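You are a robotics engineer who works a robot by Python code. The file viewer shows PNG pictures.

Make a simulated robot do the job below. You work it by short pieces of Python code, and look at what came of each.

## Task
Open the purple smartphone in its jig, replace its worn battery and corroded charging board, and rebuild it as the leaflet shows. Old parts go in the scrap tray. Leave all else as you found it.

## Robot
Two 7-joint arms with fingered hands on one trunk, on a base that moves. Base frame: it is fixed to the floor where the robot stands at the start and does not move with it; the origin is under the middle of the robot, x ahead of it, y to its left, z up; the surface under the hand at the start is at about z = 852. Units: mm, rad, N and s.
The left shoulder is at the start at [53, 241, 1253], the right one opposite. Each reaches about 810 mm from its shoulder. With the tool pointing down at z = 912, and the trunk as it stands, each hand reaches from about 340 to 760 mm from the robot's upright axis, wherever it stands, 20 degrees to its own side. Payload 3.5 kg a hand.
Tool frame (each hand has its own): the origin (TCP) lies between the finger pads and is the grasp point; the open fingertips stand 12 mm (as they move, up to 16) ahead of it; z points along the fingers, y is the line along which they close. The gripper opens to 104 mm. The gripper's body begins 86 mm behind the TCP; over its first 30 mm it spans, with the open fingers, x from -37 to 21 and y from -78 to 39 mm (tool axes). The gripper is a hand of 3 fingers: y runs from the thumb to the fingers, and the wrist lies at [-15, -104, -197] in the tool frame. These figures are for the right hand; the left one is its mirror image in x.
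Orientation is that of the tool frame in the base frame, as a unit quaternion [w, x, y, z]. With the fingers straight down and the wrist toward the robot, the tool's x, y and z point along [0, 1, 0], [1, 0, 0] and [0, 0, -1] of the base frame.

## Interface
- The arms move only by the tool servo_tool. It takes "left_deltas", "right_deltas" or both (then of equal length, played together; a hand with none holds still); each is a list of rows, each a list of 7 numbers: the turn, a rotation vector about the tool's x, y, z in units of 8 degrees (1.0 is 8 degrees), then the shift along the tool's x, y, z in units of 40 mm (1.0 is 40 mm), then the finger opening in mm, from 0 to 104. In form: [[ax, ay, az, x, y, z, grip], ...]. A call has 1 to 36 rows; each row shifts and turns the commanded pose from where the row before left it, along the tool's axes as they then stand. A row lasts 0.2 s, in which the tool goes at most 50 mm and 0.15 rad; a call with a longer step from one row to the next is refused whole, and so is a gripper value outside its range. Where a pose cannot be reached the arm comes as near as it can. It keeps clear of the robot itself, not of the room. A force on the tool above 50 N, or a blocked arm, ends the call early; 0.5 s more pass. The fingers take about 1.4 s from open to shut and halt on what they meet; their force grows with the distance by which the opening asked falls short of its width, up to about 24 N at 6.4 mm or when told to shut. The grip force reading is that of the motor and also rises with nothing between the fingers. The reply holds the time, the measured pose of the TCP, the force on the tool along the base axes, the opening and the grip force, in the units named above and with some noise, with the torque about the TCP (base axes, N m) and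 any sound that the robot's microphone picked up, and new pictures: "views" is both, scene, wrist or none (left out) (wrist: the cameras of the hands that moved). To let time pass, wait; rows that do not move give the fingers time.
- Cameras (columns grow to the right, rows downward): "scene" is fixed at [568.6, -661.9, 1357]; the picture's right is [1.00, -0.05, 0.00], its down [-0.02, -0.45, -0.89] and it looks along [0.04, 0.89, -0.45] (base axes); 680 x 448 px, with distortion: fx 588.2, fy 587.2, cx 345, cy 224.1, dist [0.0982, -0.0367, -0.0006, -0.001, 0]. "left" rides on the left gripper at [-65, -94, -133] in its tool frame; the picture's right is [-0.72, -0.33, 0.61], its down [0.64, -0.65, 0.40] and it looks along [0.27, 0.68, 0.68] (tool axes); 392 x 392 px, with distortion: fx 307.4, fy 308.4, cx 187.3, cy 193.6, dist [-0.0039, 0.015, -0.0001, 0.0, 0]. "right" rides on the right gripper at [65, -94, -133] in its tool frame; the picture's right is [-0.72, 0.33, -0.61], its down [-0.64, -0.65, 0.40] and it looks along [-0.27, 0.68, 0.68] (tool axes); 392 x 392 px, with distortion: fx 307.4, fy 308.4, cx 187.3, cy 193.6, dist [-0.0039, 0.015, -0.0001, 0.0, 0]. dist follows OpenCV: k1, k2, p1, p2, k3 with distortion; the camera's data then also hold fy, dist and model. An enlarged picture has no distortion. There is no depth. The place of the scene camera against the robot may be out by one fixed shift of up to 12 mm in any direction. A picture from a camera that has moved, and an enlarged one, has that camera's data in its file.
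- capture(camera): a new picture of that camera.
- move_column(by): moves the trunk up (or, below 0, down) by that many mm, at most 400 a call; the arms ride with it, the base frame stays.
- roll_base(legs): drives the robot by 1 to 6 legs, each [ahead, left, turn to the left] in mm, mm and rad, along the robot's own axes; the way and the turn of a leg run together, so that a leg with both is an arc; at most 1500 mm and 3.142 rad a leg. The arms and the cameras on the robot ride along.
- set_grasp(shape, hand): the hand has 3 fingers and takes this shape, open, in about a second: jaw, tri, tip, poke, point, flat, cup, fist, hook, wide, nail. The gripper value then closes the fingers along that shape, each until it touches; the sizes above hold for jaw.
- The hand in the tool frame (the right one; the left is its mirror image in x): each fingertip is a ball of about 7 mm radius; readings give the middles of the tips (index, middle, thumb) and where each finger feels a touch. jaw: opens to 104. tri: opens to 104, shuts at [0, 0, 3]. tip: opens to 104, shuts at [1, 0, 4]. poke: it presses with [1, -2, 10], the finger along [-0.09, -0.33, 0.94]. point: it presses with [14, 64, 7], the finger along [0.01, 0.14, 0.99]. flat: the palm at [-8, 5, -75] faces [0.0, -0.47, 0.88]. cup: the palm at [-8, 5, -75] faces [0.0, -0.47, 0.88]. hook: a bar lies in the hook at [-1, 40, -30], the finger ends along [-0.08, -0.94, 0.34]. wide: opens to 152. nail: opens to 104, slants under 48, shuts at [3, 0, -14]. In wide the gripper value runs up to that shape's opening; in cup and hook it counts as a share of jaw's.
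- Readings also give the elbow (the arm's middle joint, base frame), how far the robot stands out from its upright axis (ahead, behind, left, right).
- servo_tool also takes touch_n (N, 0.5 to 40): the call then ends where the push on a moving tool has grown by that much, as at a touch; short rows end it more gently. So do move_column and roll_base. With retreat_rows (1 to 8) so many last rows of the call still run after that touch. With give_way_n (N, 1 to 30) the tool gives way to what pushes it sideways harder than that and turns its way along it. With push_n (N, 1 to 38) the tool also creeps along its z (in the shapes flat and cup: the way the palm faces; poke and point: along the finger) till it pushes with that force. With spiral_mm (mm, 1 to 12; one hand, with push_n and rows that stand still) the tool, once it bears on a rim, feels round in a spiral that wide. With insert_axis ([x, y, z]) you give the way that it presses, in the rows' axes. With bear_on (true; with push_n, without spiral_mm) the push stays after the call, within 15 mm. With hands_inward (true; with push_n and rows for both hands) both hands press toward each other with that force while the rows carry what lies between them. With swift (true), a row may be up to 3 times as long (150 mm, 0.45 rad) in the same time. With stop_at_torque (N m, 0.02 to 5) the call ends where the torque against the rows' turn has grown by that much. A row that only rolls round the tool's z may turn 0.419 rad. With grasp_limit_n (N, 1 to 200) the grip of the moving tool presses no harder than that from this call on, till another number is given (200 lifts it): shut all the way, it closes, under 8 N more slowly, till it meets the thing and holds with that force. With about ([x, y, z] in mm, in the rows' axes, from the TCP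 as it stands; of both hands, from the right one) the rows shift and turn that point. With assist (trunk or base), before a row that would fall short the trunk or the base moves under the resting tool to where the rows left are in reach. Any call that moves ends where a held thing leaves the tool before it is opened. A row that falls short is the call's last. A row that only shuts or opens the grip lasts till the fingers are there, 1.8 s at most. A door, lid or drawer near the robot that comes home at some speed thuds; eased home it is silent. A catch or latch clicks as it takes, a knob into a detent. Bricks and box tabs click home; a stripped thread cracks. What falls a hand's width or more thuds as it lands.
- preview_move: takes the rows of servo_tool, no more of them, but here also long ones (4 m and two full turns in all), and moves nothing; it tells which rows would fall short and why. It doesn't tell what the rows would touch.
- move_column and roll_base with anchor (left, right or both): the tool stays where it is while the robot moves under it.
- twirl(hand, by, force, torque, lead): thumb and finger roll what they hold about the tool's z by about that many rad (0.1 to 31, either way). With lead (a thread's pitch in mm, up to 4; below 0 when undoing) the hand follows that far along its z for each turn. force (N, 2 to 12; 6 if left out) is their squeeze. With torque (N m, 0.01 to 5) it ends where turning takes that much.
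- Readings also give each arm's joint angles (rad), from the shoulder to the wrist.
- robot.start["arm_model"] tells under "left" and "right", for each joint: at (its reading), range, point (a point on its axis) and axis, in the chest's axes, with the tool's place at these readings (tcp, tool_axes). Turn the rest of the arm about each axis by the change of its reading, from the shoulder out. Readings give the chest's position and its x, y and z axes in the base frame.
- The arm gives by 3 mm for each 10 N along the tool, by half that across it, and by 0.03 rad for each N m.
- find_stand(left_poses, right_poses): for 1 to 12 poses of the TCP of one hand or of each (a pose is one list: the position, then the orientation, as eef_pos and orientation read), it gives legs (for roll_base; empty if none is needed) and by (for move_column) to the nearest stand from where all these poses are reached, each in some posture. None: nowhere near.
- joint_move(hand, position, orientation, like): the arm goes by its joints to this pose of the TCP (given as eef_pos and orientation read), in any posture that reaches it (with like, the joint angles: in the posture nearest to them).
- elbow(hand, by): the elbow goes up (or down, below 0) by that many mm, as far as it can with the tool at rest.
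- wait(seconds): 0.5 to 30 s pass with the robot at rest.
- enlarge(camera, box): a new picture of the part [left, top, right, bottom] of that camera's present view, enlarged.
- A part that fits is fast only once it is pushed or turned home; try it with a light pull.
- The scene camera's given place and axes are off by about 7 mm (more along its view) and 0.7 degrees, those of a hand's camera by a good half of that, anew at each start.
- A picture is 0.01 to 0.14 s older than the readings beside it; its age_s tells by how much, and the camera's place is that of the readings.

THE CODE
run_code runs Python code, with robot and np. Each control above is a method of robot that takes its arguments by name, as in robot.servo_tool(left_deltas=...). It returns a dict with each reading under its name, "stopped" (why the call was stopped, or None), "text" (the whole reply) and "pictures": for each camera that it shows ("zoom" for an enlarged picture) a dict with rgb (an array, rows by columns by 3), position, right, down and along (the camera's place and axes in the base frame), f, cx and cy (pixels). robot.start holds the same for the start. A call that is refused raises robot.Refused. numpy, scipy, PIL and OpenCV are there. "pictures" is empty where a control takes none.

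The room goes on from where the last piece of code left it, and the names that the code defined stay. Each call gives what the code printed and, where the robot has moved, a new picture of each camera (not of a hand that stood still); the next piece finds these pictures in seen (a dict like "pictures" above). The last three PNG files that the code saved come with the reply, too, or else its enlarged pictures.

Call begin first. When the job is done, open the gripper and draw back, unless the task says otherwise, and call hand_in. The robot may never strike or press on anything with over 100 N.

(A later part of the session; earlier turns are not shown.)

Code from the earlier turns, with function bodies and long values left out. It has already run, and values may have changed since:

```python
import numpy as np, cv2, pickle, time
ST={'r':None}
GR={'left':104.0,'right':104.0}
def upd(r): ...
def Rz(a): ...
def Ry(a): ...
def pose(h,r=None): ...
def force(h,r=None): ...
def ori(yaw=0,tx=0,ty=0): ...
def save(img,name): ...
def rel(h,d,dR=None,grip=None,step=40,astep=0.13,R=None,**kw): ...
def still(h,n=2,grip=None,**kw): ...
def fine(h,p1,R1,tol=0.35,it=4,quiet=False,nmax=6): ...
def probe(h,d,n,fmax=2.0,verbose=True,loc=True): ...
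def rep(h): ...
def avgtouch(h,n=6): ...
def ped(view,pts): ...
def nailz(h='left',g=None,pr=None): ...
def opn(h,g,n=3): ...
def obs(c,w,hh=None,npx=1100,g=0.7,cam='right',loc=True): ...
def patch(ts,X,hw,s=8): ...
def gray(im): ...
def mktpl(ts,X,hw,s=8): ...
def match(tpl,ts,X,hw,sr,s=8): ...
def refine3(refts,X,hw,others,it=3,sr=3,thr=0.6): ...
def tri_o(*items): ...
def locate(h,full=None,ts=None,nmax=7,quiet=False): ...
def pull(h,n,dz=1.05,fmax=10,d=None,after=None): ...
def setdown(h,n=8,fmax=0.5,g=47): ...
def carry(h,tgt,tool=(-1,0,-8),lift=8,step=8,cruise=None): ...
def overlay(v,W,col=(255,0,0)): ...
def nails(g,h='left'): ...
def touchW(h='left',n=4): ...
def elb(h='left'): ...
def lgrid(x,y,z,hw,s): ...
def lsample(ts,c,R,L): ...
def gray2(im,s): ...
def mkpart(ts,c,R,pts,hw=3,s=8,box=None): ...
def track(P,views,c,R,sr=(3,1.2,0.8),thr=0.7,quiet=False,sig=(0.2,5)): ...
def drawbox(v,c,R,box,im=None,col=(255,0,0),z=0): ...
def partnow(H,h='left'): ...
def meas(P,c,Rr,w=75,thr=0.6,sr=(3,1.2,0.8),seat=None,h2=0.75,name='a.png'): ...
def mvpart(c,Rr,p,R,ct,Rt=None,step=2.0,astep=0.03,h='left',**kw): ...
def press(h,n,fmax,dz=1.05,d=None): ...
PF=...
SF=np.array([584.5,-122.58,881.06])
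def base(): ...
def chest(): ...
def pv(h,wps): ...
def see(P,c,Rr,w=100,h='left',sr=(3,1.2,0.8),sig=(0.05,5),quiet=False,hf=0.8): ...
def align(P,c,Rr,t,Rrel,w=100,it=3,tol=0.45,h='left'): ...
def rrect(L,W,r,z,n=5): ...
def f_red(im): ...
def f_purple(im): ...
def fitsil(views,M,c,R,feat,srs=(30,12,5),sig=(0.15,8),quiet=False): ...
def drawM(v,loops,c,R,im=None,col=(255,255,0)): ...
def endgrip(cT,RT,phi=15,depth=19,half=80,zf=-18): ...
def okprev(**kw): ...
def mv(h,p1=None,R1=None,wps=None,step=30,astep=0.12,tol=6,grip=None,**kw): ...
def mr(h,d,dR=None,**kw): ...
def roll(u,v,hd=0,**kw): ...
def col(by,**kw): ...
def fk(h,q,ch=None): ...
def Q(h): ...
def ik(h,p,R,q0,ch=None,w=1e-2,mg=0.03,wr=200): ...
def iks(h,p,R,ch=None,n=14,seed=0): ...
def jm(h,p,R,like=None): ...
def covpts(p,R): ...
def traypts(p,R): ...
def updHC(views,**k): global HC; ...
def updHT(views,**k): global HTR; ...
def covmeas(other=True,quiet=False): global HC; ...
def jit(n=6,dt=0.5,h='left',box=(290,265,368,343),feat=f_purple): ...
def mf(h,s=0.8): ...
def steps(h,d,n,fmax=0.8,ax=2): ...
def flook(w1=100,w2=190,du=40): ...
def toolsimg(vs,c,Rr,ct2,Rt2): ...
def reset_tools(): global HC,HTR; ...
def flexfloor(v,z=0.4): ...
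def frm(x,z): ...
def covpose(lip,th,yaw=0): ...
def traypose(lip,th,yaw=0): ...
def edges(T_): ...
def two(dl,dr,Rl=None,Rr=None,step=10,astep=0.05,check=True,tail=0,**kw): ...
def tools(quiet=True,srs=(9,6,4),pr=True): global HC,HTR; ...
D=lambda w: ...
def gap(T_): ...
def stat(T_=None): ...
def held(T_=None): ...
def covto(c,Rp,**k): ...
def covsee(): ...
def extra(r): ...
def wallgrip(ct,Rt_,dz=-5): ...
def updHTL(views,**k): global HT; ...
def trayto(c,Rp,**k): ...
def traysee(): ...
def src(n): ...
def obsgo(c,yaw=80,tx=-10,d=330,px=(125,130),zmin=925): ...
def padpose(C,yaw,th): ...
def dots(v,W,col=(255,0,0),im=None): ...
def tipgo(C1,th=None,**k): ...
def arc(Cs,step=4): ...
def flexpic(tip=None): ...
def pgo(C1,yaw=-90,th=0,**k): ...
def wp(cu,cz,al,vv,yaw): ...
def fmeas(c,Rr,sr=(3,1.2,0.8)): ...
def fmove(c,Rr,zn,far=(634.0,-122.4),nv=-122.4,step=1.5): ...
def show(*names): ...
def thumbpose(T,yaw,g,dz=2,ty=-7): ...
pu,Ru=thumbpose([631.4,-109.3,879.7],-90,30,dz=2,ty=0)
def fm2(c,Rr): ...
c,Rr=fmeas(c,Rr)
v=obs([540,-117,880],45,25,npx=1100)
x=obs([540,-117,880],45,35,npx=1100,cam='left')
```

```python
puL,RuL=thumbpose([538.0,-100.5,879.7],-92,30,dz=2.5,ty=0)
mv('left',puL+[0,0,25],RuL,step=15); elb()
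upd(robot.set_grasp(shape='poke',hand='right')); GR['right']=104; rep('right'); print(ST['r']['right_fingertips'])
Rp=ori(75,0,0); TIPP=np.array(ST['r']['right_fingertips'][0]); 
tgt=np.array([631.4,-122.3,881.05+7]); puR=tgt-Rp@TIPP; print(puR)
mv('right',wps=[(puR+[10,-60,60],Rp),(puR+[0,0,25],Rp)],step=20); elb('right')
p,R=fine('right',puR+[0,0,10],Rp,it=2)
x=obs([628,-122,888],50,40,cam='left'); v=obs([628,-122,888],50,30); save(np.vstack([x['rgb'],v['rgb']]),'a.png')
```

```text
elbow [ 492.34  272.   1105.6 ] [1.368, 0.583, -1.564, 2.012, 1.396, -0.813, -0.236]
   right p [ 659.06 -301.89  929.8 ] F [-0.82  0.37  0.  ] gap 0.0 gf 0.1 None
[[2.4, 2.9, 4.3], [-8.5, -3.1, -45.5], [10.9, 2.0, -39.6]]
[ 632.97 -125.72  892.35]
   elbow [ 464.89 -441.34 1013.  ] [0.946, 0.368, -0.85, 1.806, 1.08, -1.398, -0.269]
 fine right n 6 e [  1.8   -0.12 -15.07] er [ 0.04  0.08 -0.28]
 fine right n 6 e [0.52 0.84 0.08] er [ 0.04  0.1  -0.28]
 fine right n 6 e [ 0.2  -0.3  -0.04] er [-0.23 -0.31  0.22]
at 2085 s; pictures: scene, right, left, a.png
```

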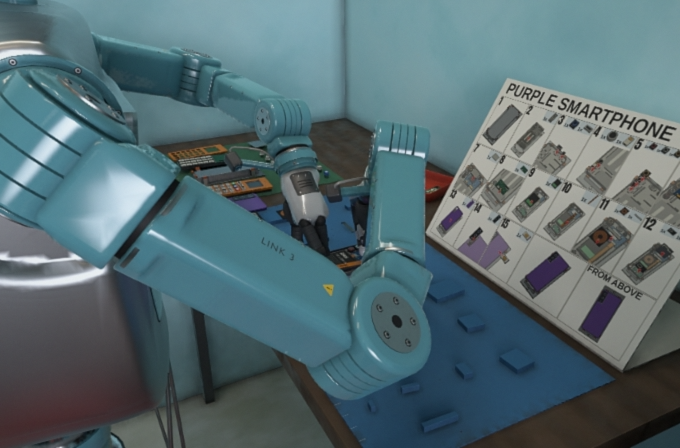

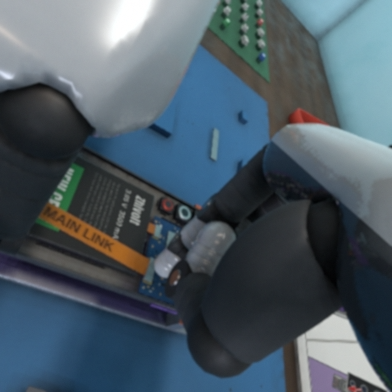

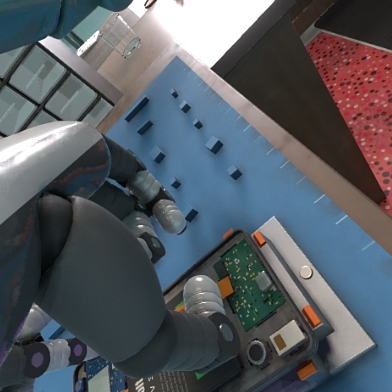

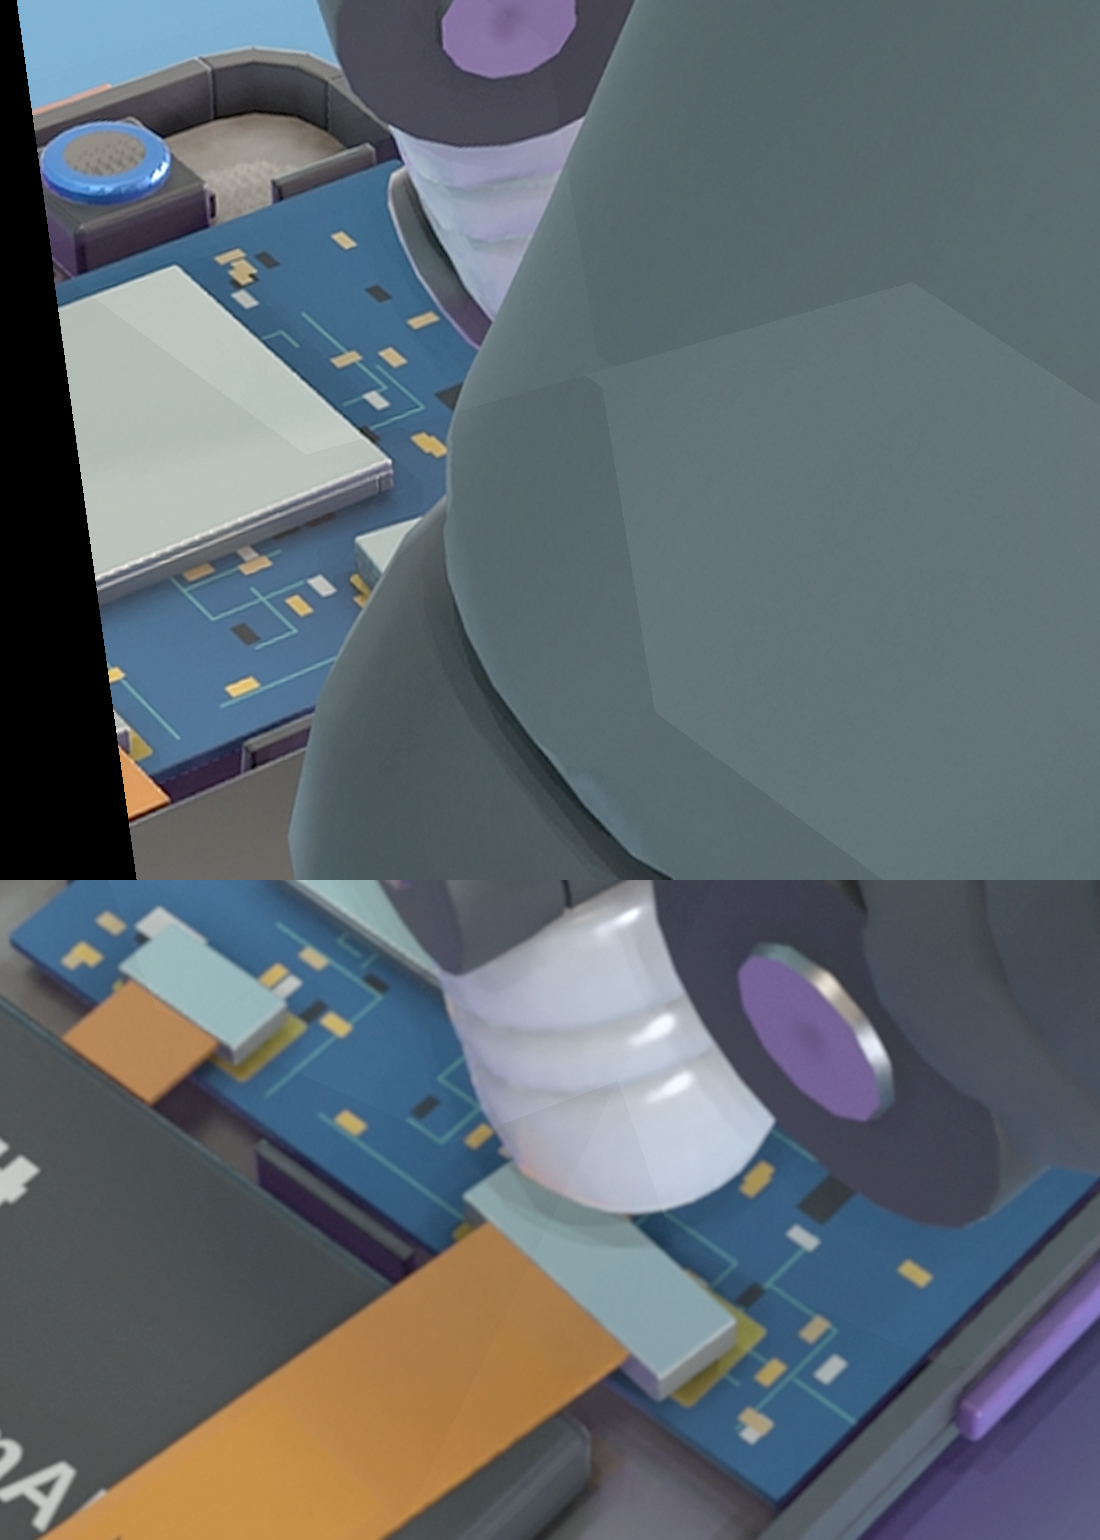

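```python
mr('left',[0,0,-12],step=8); p,R=fine('left',puL+[0,0,4],RuL,it=3); W=nailz()
p,R=fine('right',puR+[0,0,4],Rp,it=2)
p,f=probe('right',[0,0,-1.05],7,0.6)
def fm3(c,Rr,cam='right'):
    v=obs([595,-120,881],100,70,npx=1200,cam=cam)
    c,Rr,n=track(PF,[v['ts']],c,Rr,sr=(2.5,1.2,0.8),thr=0.55,sig=(0.02,0.7))
    print('  near',c+Rr@[-49.5,0,0],'far',c+Rr@[49.5,0,0])
    save(drawbox(v,SF,np.eye(3),PF['box'],drawbox(v,c,Rr,PF['box']),(255,255,0)),'a.png'); return c,Rr
c,Rr=fm3(c,Rr)
```

```text
fine left n 6 e [ 1.7   0.72 -9.73] er [ 0.   -0.01 -0.17]
 fine left n 6 e [ 0.11 -0.31  0.66] er [ 0.13 -0.09  0.36]
 fine left n 6 e [ 0.2  -0.01 -0.78] er [ 0.09 -0.08 -0.15]
 fine left n 6 e [ 0.11 -0.15  0.3 ] er [ 0.1  -0.12 -0.17]
  nails idx [ 533.75 -137.06  885.59] [ 542.06 -136.85  886.98] th [ 542.34 -100.86  882.87] [ 533.96 -100.1   883.26]
 fine right n 6 e [ 0.25 -0.27 -6.04] er [-0.22 -0.3   0.21]
 fine right n 6 e [-0.29  0.1   0.11] er [0.01 0.11 0.19]
   0 [ 633.51 -125.8   895.38] F [-0.19  0.4   0.18] gap 0.0 None
   1 [ 633.46 -125.87  894.43] F [-0.53  0.33  0.13] gap 0.0 None
   2 [ 633.48 -125.83  893.31] F [-0.3   0.48  0.28] gap 0.0 None
   3 [ 633.57 -125.81  892.18] F [-0.71  0.01  0.07] gap 0.0 None
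   4 [ 633.35 -126.    891.45] F [-0.51  0.04  0.39] gap 0.0 None
   5 [ 633.4  -125.85  891.22] F [-0.54  0.48  1.51] gap 0.0 [[5.3, 3.9, 10.6], None, None]
track n [26] c [ 585.28 -116.39  880.73] rot [-1.24 -0.05 -7.39] res 0.013 sd [0.5  0.35 0.19] [0.04 0.1  0.18]
  near [ 536.19 -110.03  880.62] far [ 634.36 -122.76  880.84]
at 2096 s; pictures: scene, right, left, a.png
```

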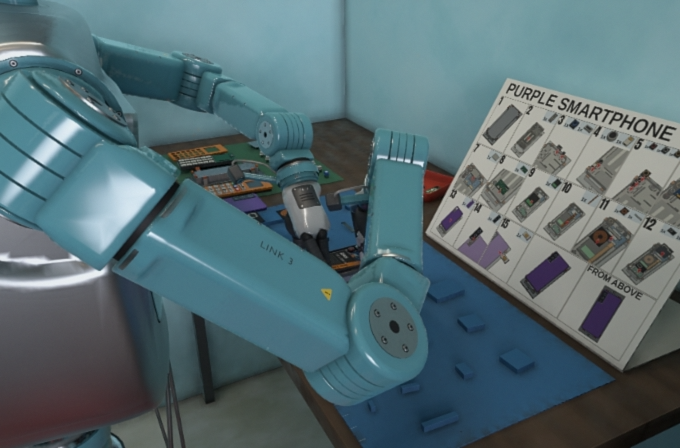

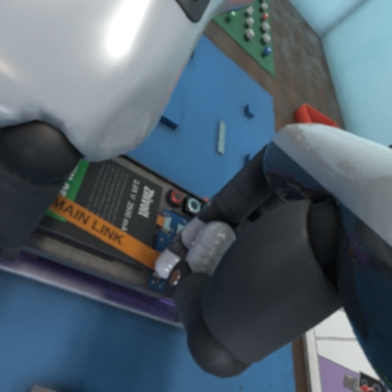

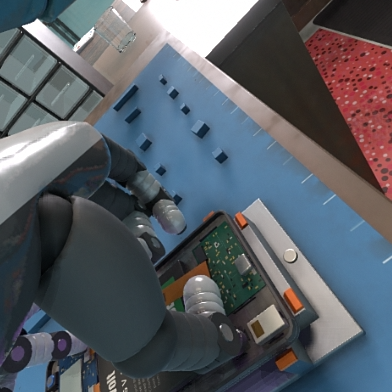

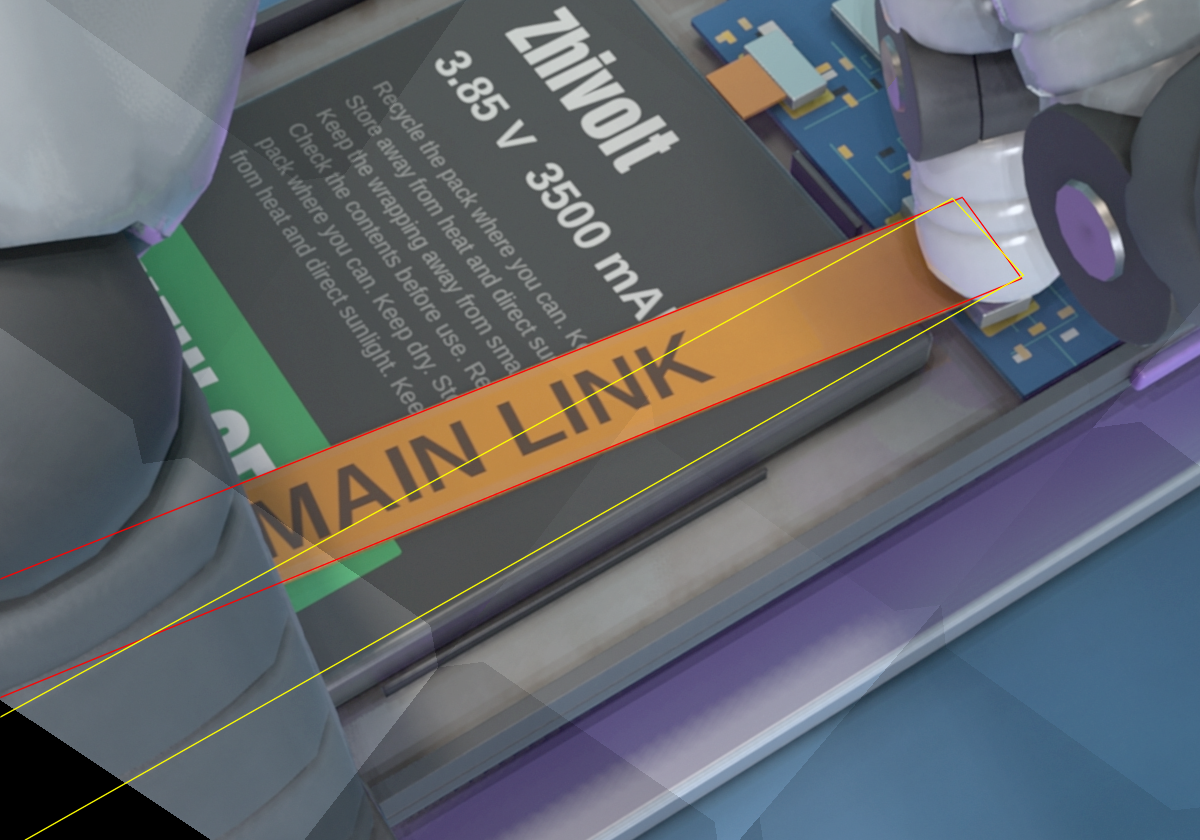

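```python
W=nailz(); dz=W[2:,2].min()-879.6
p,f=probe('left',[0,0,-max(1.05,dz/3)],3,0.6); W=nailz(); rep('right')
for i in range(10):
    r=rel('left',[0,-1.1,0]); extra(r); still('left',2); rep('left'); print('   right F',force('right'))
    if i>=3 and i%2==1:
        c,Rr=fm3(c,Rr); W=nailz()
    if np.abs(force('left')).max()>1.8 or 'heard' in r['text']: break
```

```text
nails idx [ 533.62 -136.55  885.78] [ 541.93 -136.29  887.18] th [ 541.96 -100.3   883.06] [533.58 -99.6  883.44]
   0 [ 540.29 -119.97  876.03] F [-0.38 -0.35 -0.42] gap 31.2 None
   1 [ 540.16 -120.01  875.13] F [-0.28 -0.33 -0.15] gap 31.2 None
   2 [ 540.01 -120.35  873.86] F [-0.47 -0.15 -0.47] gap 31.2 None
  nails idx [ 534.06 -137.91  882.6 ] [ 542.37 -137.71  883.99] th [ 542.65 -101.72  879.86] [ 534.28 -100.96  880.24]
   right p [ 633.13 -128.04  892.2 ] F [-0.   -0.39  1.61] gap 0.0 gf 0.0 [[4.4, 4.8, 11.9], None, None]
   left p [ 540.42 -120.43  873.1 ] F [-0.2  -0.04  0.13] gap 31.2 gf 0.1 None
   right F [ 0.39 -0.21  2.17]
   left p [ 540.31 -122.36  872.5 ] F [-0.11 -0.29 -0.01] gap 31.2 gf 0.1 None
   right F [0.44 0.26 2.19]
   left p [ 541.8  -122.71  872.3 ] F [-0.35  0.08 -0.02] gap 31.2 gf 0.0 None
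   right F [-0.3  -0.1   1.07]
   left p [ 539.99 -124.3   873.4 ] F [-0.07  0.07 -0.2 ] gap 31.2 gf 0.1 None
   right F [-0.38 -0.39  3.4 ]
track n [26] c [ 586.26 -115.64  880.29] rot [-1.18 -0.62 -4.94] res 0.014 sd [0.5  0.36 0.2 ] [0.05 0.11 0.21]
  near [ 536.94 -111.39  879.72] far [ 635.57 -119.9   880.87]
  nails idx [ 533.37 -141.23  882.99] [ 541.69 -140.99  884.4 ] th [ 541.8  -104.99  880.29] [ 533.42 -104.27  880.66]
   left p [ 540.06 -125.1   872.4 ] F [ 0.14 -0.04 -0.5 ] gap 31.2 gf 0.1 None
   right F [ 0.13 -0.02  0.46]
   left p [ 541.25 -125.64  872.5 ] F [ 0.3  -0.01 -0.63] gap 31.2 gf 0.1 None
   right F [-0.06  0.07  1.23]
track n [26] c [ 585.26 -116.67  880.67] rot [-1.39 -0.16 -5.27] res 0.012 sd [0.5  0.35 0.19] [0.05 0.1  0.2 ]
  near [ 535.97 -112.13  880.47] far [ 634.55 -121.21  880.86]
  nails idx [ 533.61 -142.99  882.13] [ 541.92 -142.73  883.53] th [ 541.98 -106.73  879.48] [ 533.6  -106.03  879.86]
   left p [ 540.73 -126.28  874.2 ] F [ 0.05 -0.32 -0.1 ] gap 31.2 gf 0.0 None
   right F [0.03 0.03 0.59]
   left p [ 541.83 -127.99  873.3 ] F [-0.24  0.59  2.45] gap 30.3 gf 0.0 [None, None, [1.7, -19.6, -6.9]]
   right F [0.28 0.06 1.51]
track n [24] c [ 585.71 -116.89  880.66] rot [-1.37 -0.05 -4.2 ] res 0.013 sd [0.52 0.37 0.2 ] [0.06 0.12 0.24]
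  near [ 536.34 -113.27  880.57] far [ 635.07 -120.51  880.75]
  nails idx [ 534.22 -144.89  883.24] [ 542.53 -144.63  884.64] th [ 542.56 -109.52  880.69] [ 534.17 -108.82  881.06]
at 2111 s; pictures: scene, left, a.png
```

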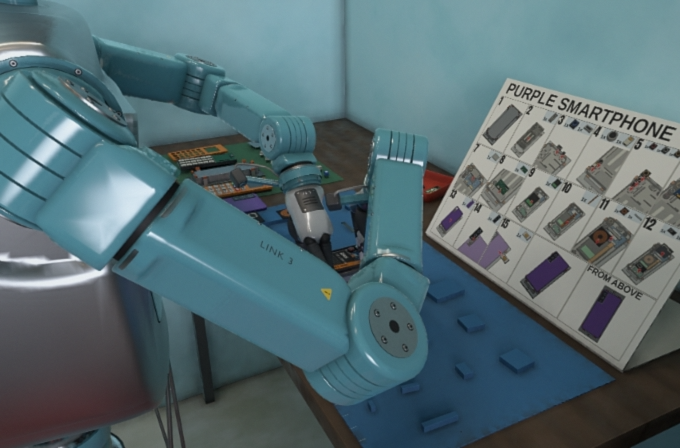

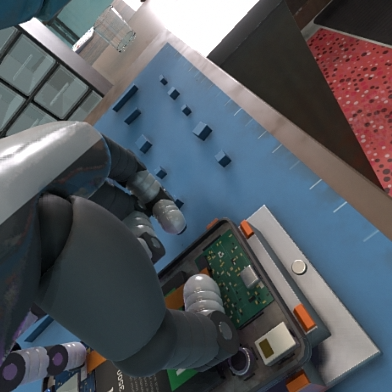

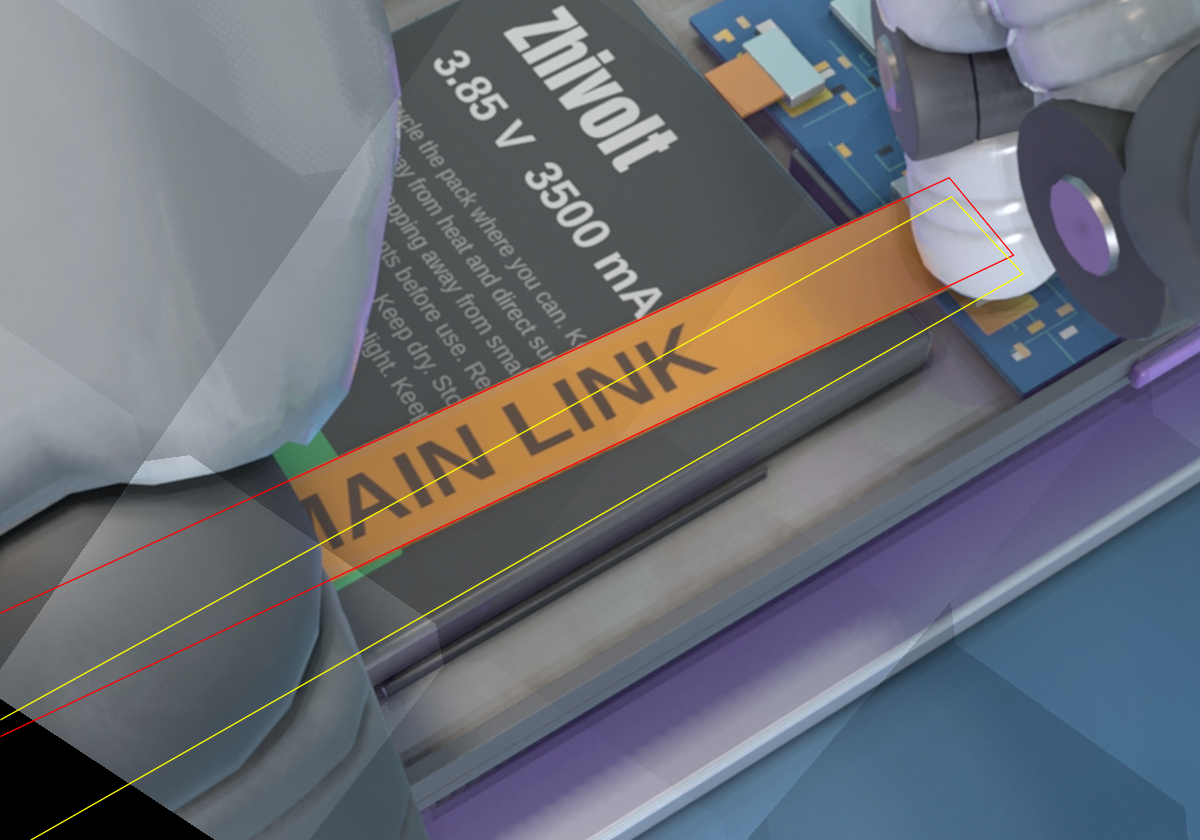

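```python
for i in range(2):
    r=rel('left',[0,-1.2,0]); extra(r); still('left',2); rep('left'); print('   right F',force('right'))
    c,Rr=fm3(c,Rr); W=nailz()
x=obs([540,-115,881],45,35,npx=1100,cam='left'); save(x['rgb'],'b.png')
```

```text
left p [ 541.13 -128.55  872.6 ] F [0.16 0.86 1.96] gap 30.7 gf 0.0 [None, None, [1.6, -19.1, -8.2]]
   right F [-0.02  0.05 -0.12]
track n [24] c [ 585.62 -117.32  880.85] rot [-2.   -0.34 -4.42] res 0.011 sd [0.53 0.36 0.2 ] [0.06 0.12 0.23]
  near [ 536.27 -113.51  880.49] far [ 634.98 -121.14  881.21]
  nails idx [ 533.93 -145.98  883.2 ] [ 542.24 -145.73  884.61] th [ 542.29 -110.23  880.62] [ 533.91 -109.52  880.99]
   left p [ 542.04 -129.95  875.5 ] F [-0.04  0.12  0.81] gap 30.7 gf 0.1 [None, None, [0.9, -19.0, -6.9]]
   right F [ 0.1  -0.09  0.06]
track n [22] c [ 586.01 -115.86  880.67] rot [-2.1  -1.13 -1.82] res 0.01 sd [0.52 0.39 0.21] [0.07 0.14 0.27]
  near [ 536.55 -114.31  879.66] far [ 635.48 -117.41  881.68]
  nails idx [ 534.36 -147.31  883.45] [ 542.67 -147.05  884.86] th [ 542.71 -111.55  880.86] [ 534.33 -110.85  881.23]
at 2113 s; pictures: scene, a.png, b.png
```

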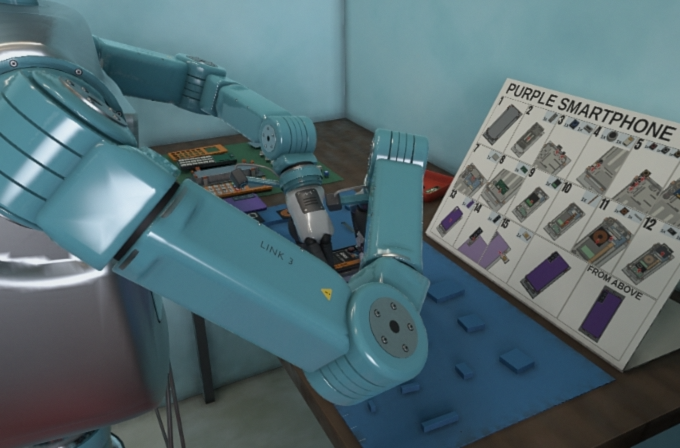

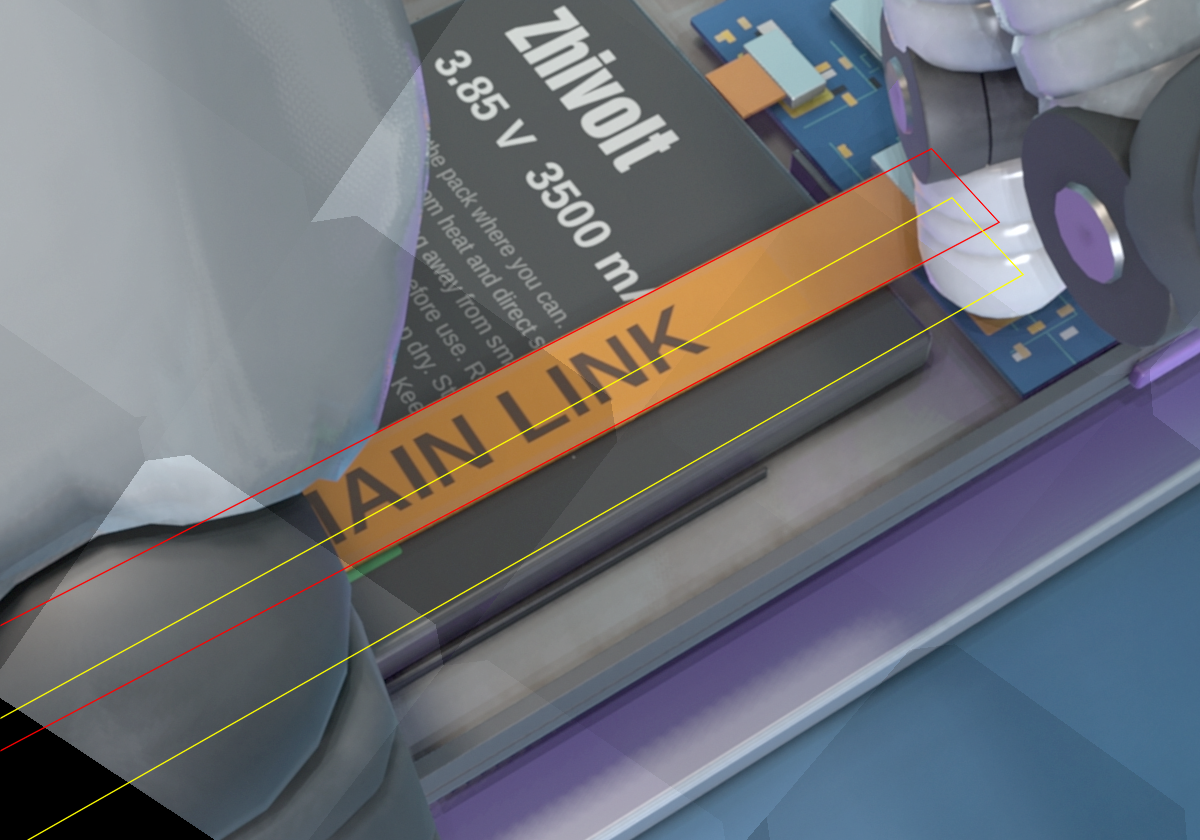

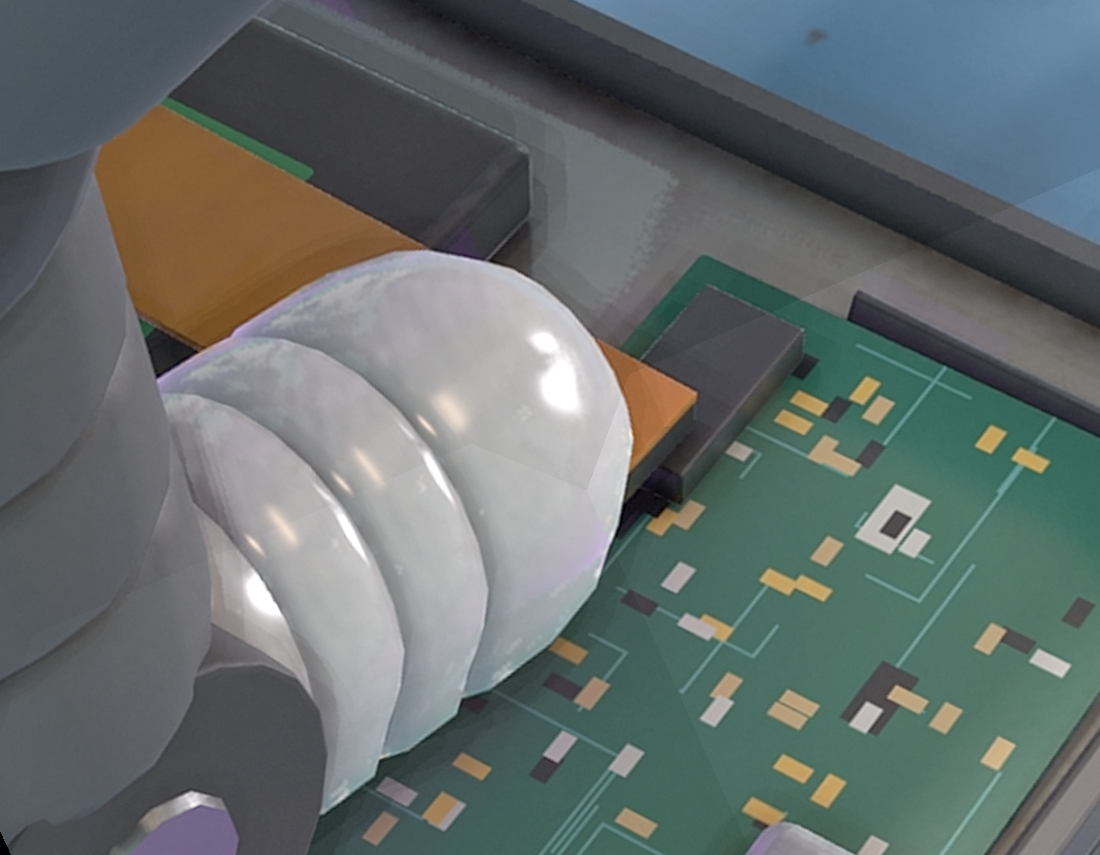

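```python
rel('right',[0,0,8],step=3); rel('left',[0,0,8],step=2); mr('left',[0,0,35],step=12); mr('right',[0,0,35],step=12)
mr('right',[20,-110,10],step=25); obsgo([590,-122,885],88,-20,340,(120,125))
upd(robot.set_grasp(shape='tip',hand='left')); GR['left']=104; opn('left',44); rep('left'); print(ST['r']['left_fingertips'])
mv('left',[585,-116,935],ori(-45),step=20); mv('left',[585,-116,925],ori(0),step=20); elb()
c,Rr=fmeas(c,Rr); print(ST['r']['left_fingertips'])
```

```text
observer tcp [ 658.54 -301.34  929.99] cam [ 588.91 -432.81 1022.82]
   elbow [ 403.1  -537.85 1016.4 ] [0.768, 0.7, -0.449, 1.546, 1.763, -1.435, -1.115]
   left p [ 540.42 -132.07  916.1 ] F [-0.17  0.11 -0.1 ] gap 44.5 gf 0.1 None
[[0.5, 29.6, 4.4], [9.6, -4.0, -47.1], [0.2, -28.6, 3.8]]
   elbow [ 517.68  173.49 1082.3 ] [1.314, 0.243, -1.485, 2.093, 0.576, -1.85, 1.646]
track n [26, 26] c [ 586.02 -114.64  881.  ] rot [-0.96  0.02  1.74] res 0.028 sd [0.29 0.05 0.05] [0.01 0.01 0.01]
  near [ 536.54 -116.14  881.03] far [ 635.49 -113.14  880.97] (seat 535.0/634.0, v -122.58, z 881.06)
[[0.5, 29.6, 4.4], [9.6, -4.0, -47.1], [0.2, -28.6, 3.8]]
at 2127 s; pictures: scene, right, left, a.png
```

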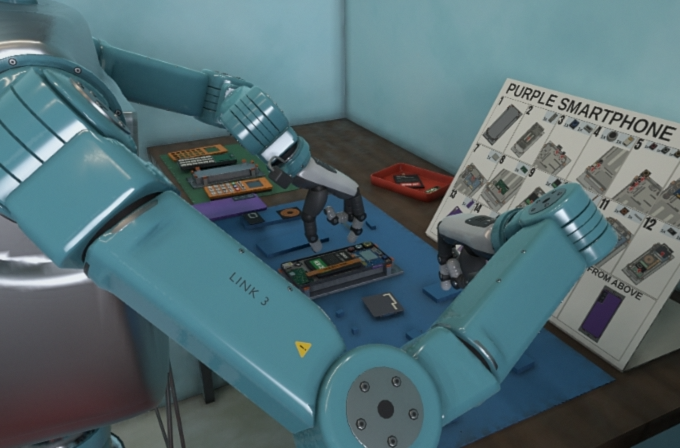

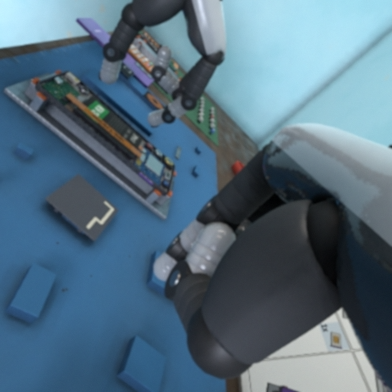

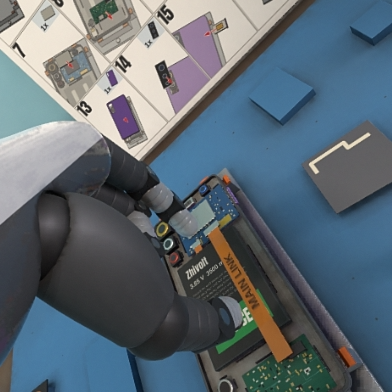

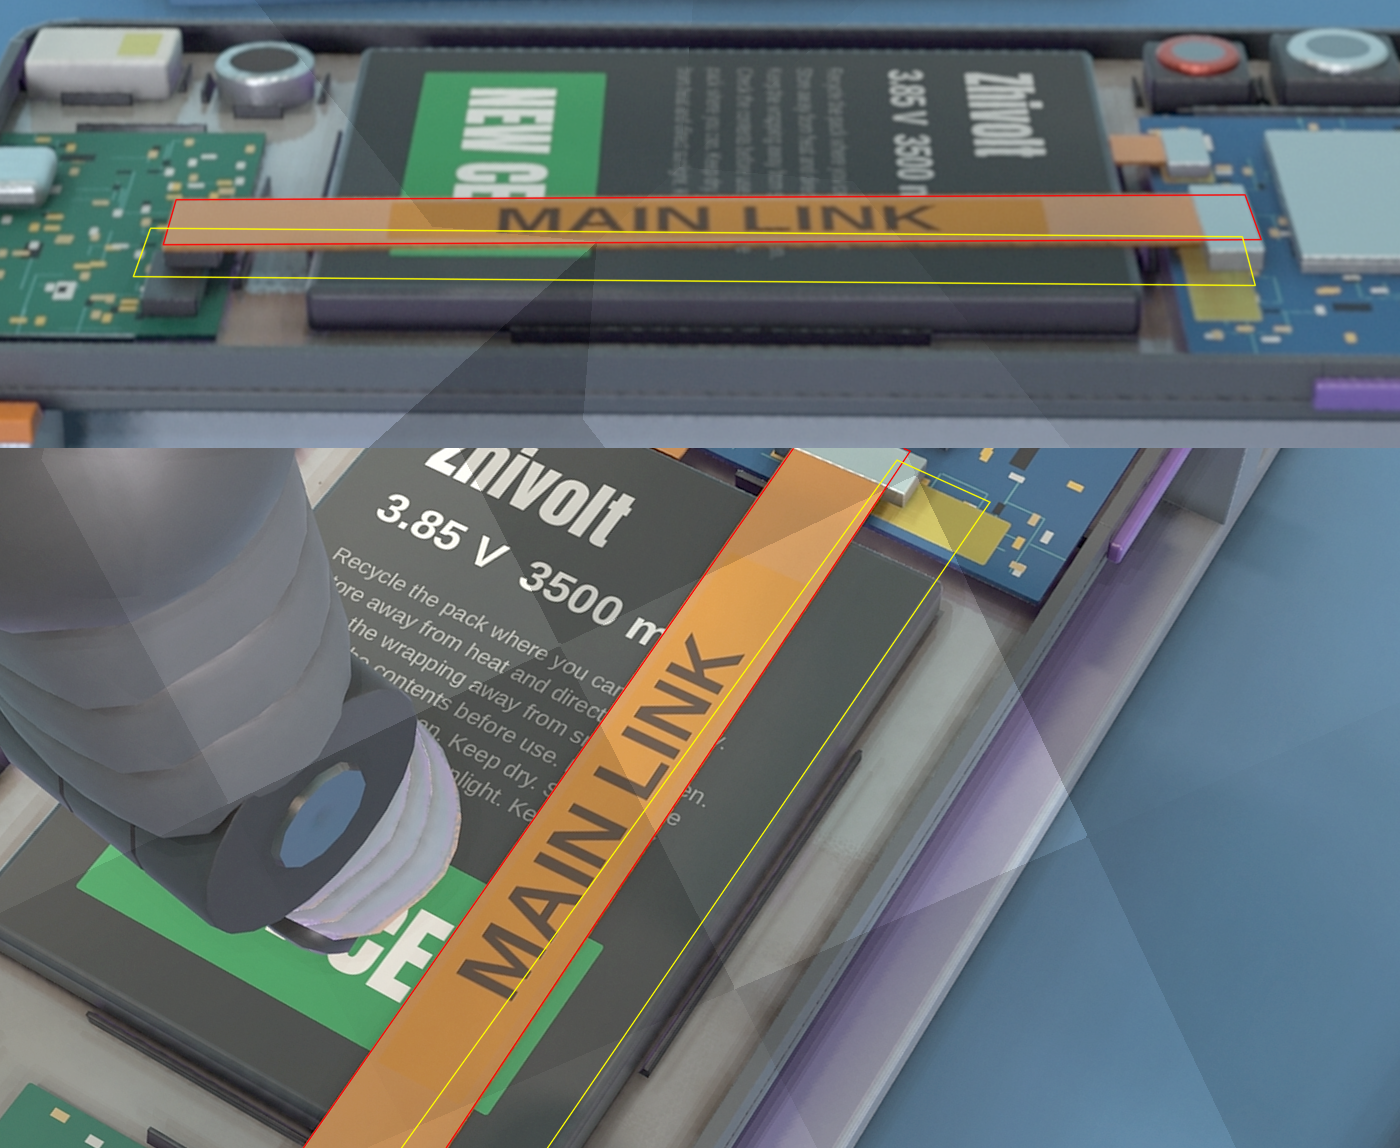

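```python
TP=np.array(ST['r']['left_fingertips'])[[0,2]]; Tm=TP.mean(0)
Rd=ori(1.74-0.3,0,0); zz=(TP@Rd.T)[:,2]; print(zz)
tx=np.degrees((zz[0]-zz[1])/58.2); Rd=ori(1.74-0.3,tx,0); print(tx,(TP@Rd.T))
if abs(np.diff((TP@Rd.T)[:,2])[0])>0.2: Rd=ori(1.74-0.3,-tx,0); print((TP@Rd.T))
pd_=c+Rr@[2.5,0,0]+[0,0,7]-Rd@Tm
mv('left',pd_+[0,0,15],Rd,step=10); p,R=fine('left',pd_+[0,0,3.5],Rd,it=3)
p,f=probe('left',[0,0,-1.05],7,1.0); avgtouch('left',3)
v=obs([588,-116,885],100,35,npx=1400); save(v['rgb'],'a.png')
```

```text
[-4.4 -3.8]
-0.5906781393101275 [[ 29.62   1.24  -4.09]
 [-28.56  -0.52  -4.09]]
 fine left n 6 e [  1.51  -0.01 -10.62] er [ 0.13 -0.06 -0.17]
 fine left n 6 e [-0.75 -0.35  0.21] er [ 0.11 -0.08 -0.18]
 fine left n 6 e [-0.16  0.55 -0.91] er [-0.32  0.18  0.36]
 fine left n 6 e [ 0.04 -0.35  0.59] er [ 0.14 -0.07 -0.14]
   0 [ 587.38 -115.49  893.95] F [-0.19 -0.19  0.11] gap 44.5 None
   1 [ 587.86 -114.55  893.02] F [ 0.26 -0.28  0.19] gap 44.5 None
   2 [ 587.37 -115.55  892.16] F [-0.07 -1.14  0.11] gap 44.5 None
   3 [ 587.4  -115.54  891.86] F [ 0.09 -0.38  2.33] gap 44.3 [None, None, [-3.5, -33.2, 12.4]]
   idx None mid None th [ -3.83 -33.57  12.17] F [ 0.66 -0.16  3.03] gap,gf [44.47  0.07] tips [  0.5   29.6    4.4    0.2  -29.5    2.83]
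at 2136 s; pictures: scene, left, a.png
```

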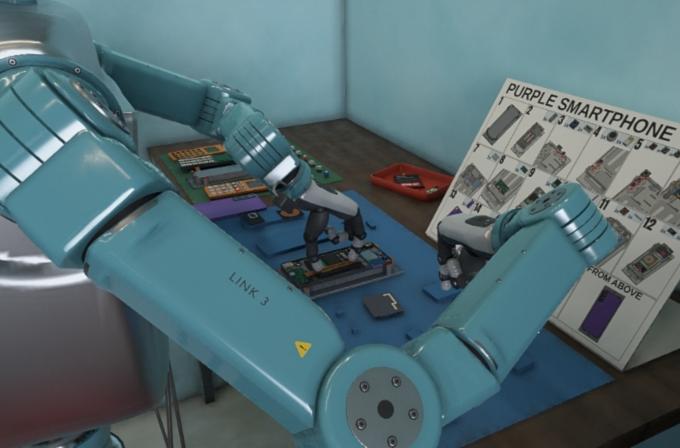

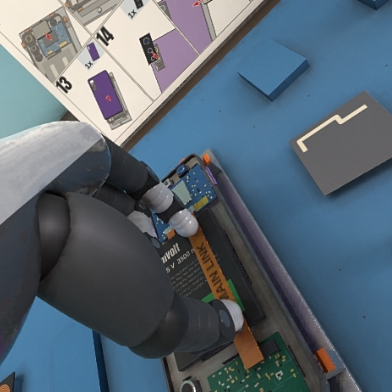

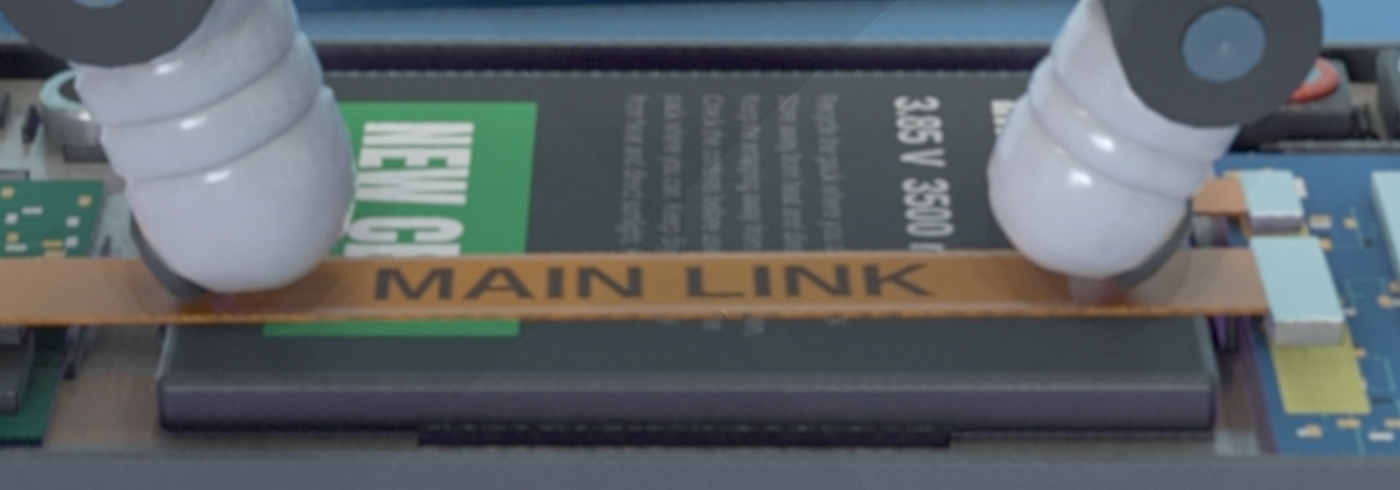

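```python
for i in range(3):
    p,R=pose('left'); Tt=R@np.array([-3.8,-33.5,12.2]); dR=Ry(0.7)
    rel('left',Tt-dR@Tt+[0,0,0.1],dR); m=avgtouch('left',2)
    if m[0] is not None: break
v=obs([588,-116,885],100,35,npx=1400); c,Rr,n=track(PF,[v['ts']],c,Rr,sr=(2.5,1.2,0.8),thr=0.55,sig=(0.01,0.7)); save(drawbox(v,c,Rr,PF['box']),'a.png')
```

```text
idx [-3.3  34.4  12.25] mid None th None F [-0.69 -0.06  3.83] gap,gf [47.25  0.1 ] tips [  0.    31.7    3.35  -0.3  -29.4    2.7 ]
track n [5] c [ 584.62 -114.08  881.55] rot [-0.09  0.16  1.49] res 0.133 sd [0.84 0.49 0.53] [0.03 0.8  0.38]
at 2139 s; pictures: scene, a.png
```

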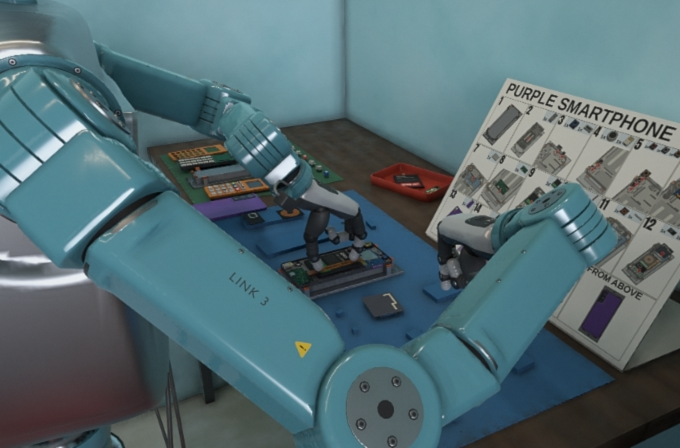

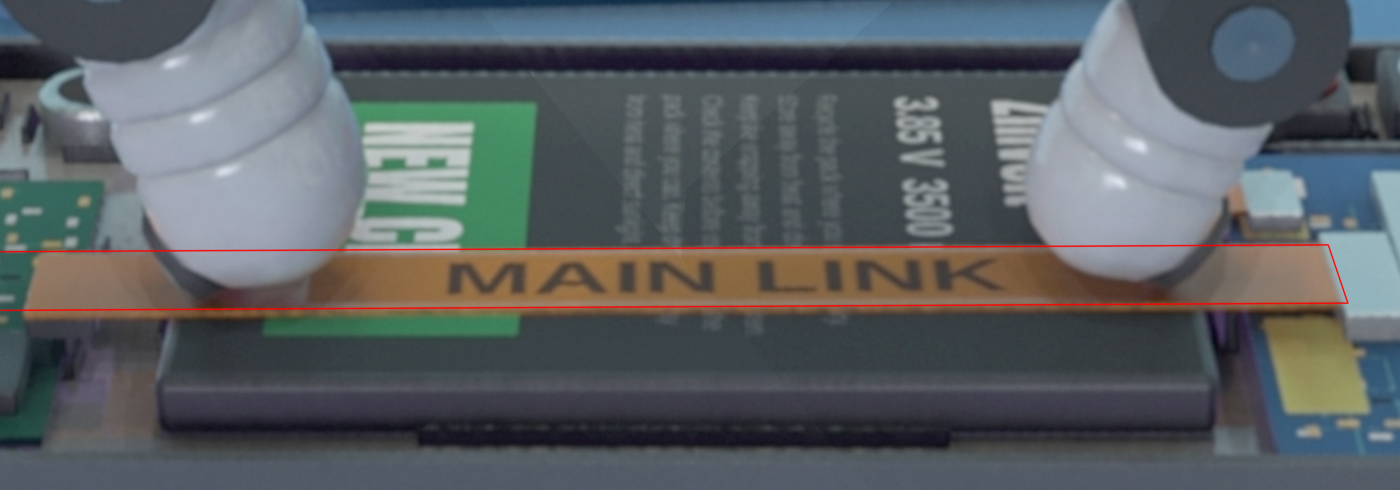

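```python
c,Rr,n=track(PF,[v['ts']],np.array([591.2,-114.3,881.0]),Rz(1.5),sr=(2.5,1.2,0.8),thr=0.55,sig=(0.01,0.7))
for i in range(4): m=avgtouch('left',1)
def fm4(c,Rr,sr=(2.5,1.2,0.8),left=True):
    v=obs([588,-119,883],120,35,npx=1400); vs=[v['ts']]; ims=[v]
    if left: x=obs([590,-119,883],100,70,npx=1400,cam='left'); vs.append(x['ts']); ims.append(x)
    c,Rr,n=track(PF,vs,c,Rr,sr=sr,thr=0.55,sig=(0.03,1.5))
    print('  near',c+Rr@[-49.5,0,0],'far',c+Rr@[49.5,0,0])
    save(np.vstack([drawbox(w,SF,np.eye(3),PF['box'],drawbox(w,c,Rr,PF['box']),(255,255,0)) for w in ims]),'a.png'); return c,Rr
c,Rr=fm4(c,Rr)
```

```text
track n [26] c [ 589.33 -112.23  880.71] rot [-0.52 -0.    1.39] res 0.018 sd [0.3  0.12 0.25] [0.01 0.22 0.1 ]
   idx [-3.  30.3 12.4] mid None th None F [0.83 0.19 3.34] gap,gf [44.8  0.1] tips [  1.   28.8   4.3  -0.3 -29.4   2.7]
   idx [-2.8 30.9 12.1] mid None th None F [0.84 1.3  3.64] gap,gf [44.8  0.1] tips [  1.   28.8   4.3  -0.3 -29.4   2.7]
   idx [-2.8 31.5 12.4] mid None th None F [0.84 0.45 3.33] gap,gf [44.7  0.1] tips [  1.   28.8   4.3  -0.3 -29.4   2.7]
   idx [-2.  31.4 11.7] mid None th None F [1.01 0.38 2.8 ] gap,gf [44.7  0.1] tips [  1.   28.8   4.3  -0.3 -29.4   2.7]
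track n [26, 25] c [ 586.84 -112.51  880.99] rot [-0.6   0.13  1.8 ] res 0.042 sd [0.31 0.06 0.06] [0.01 0.01 0.01]
  near [ 537.37 -114.07  881.1 ] far [ 636.32 -110.96  880.87]
at 2141 s; pictures: scene, a.png
```

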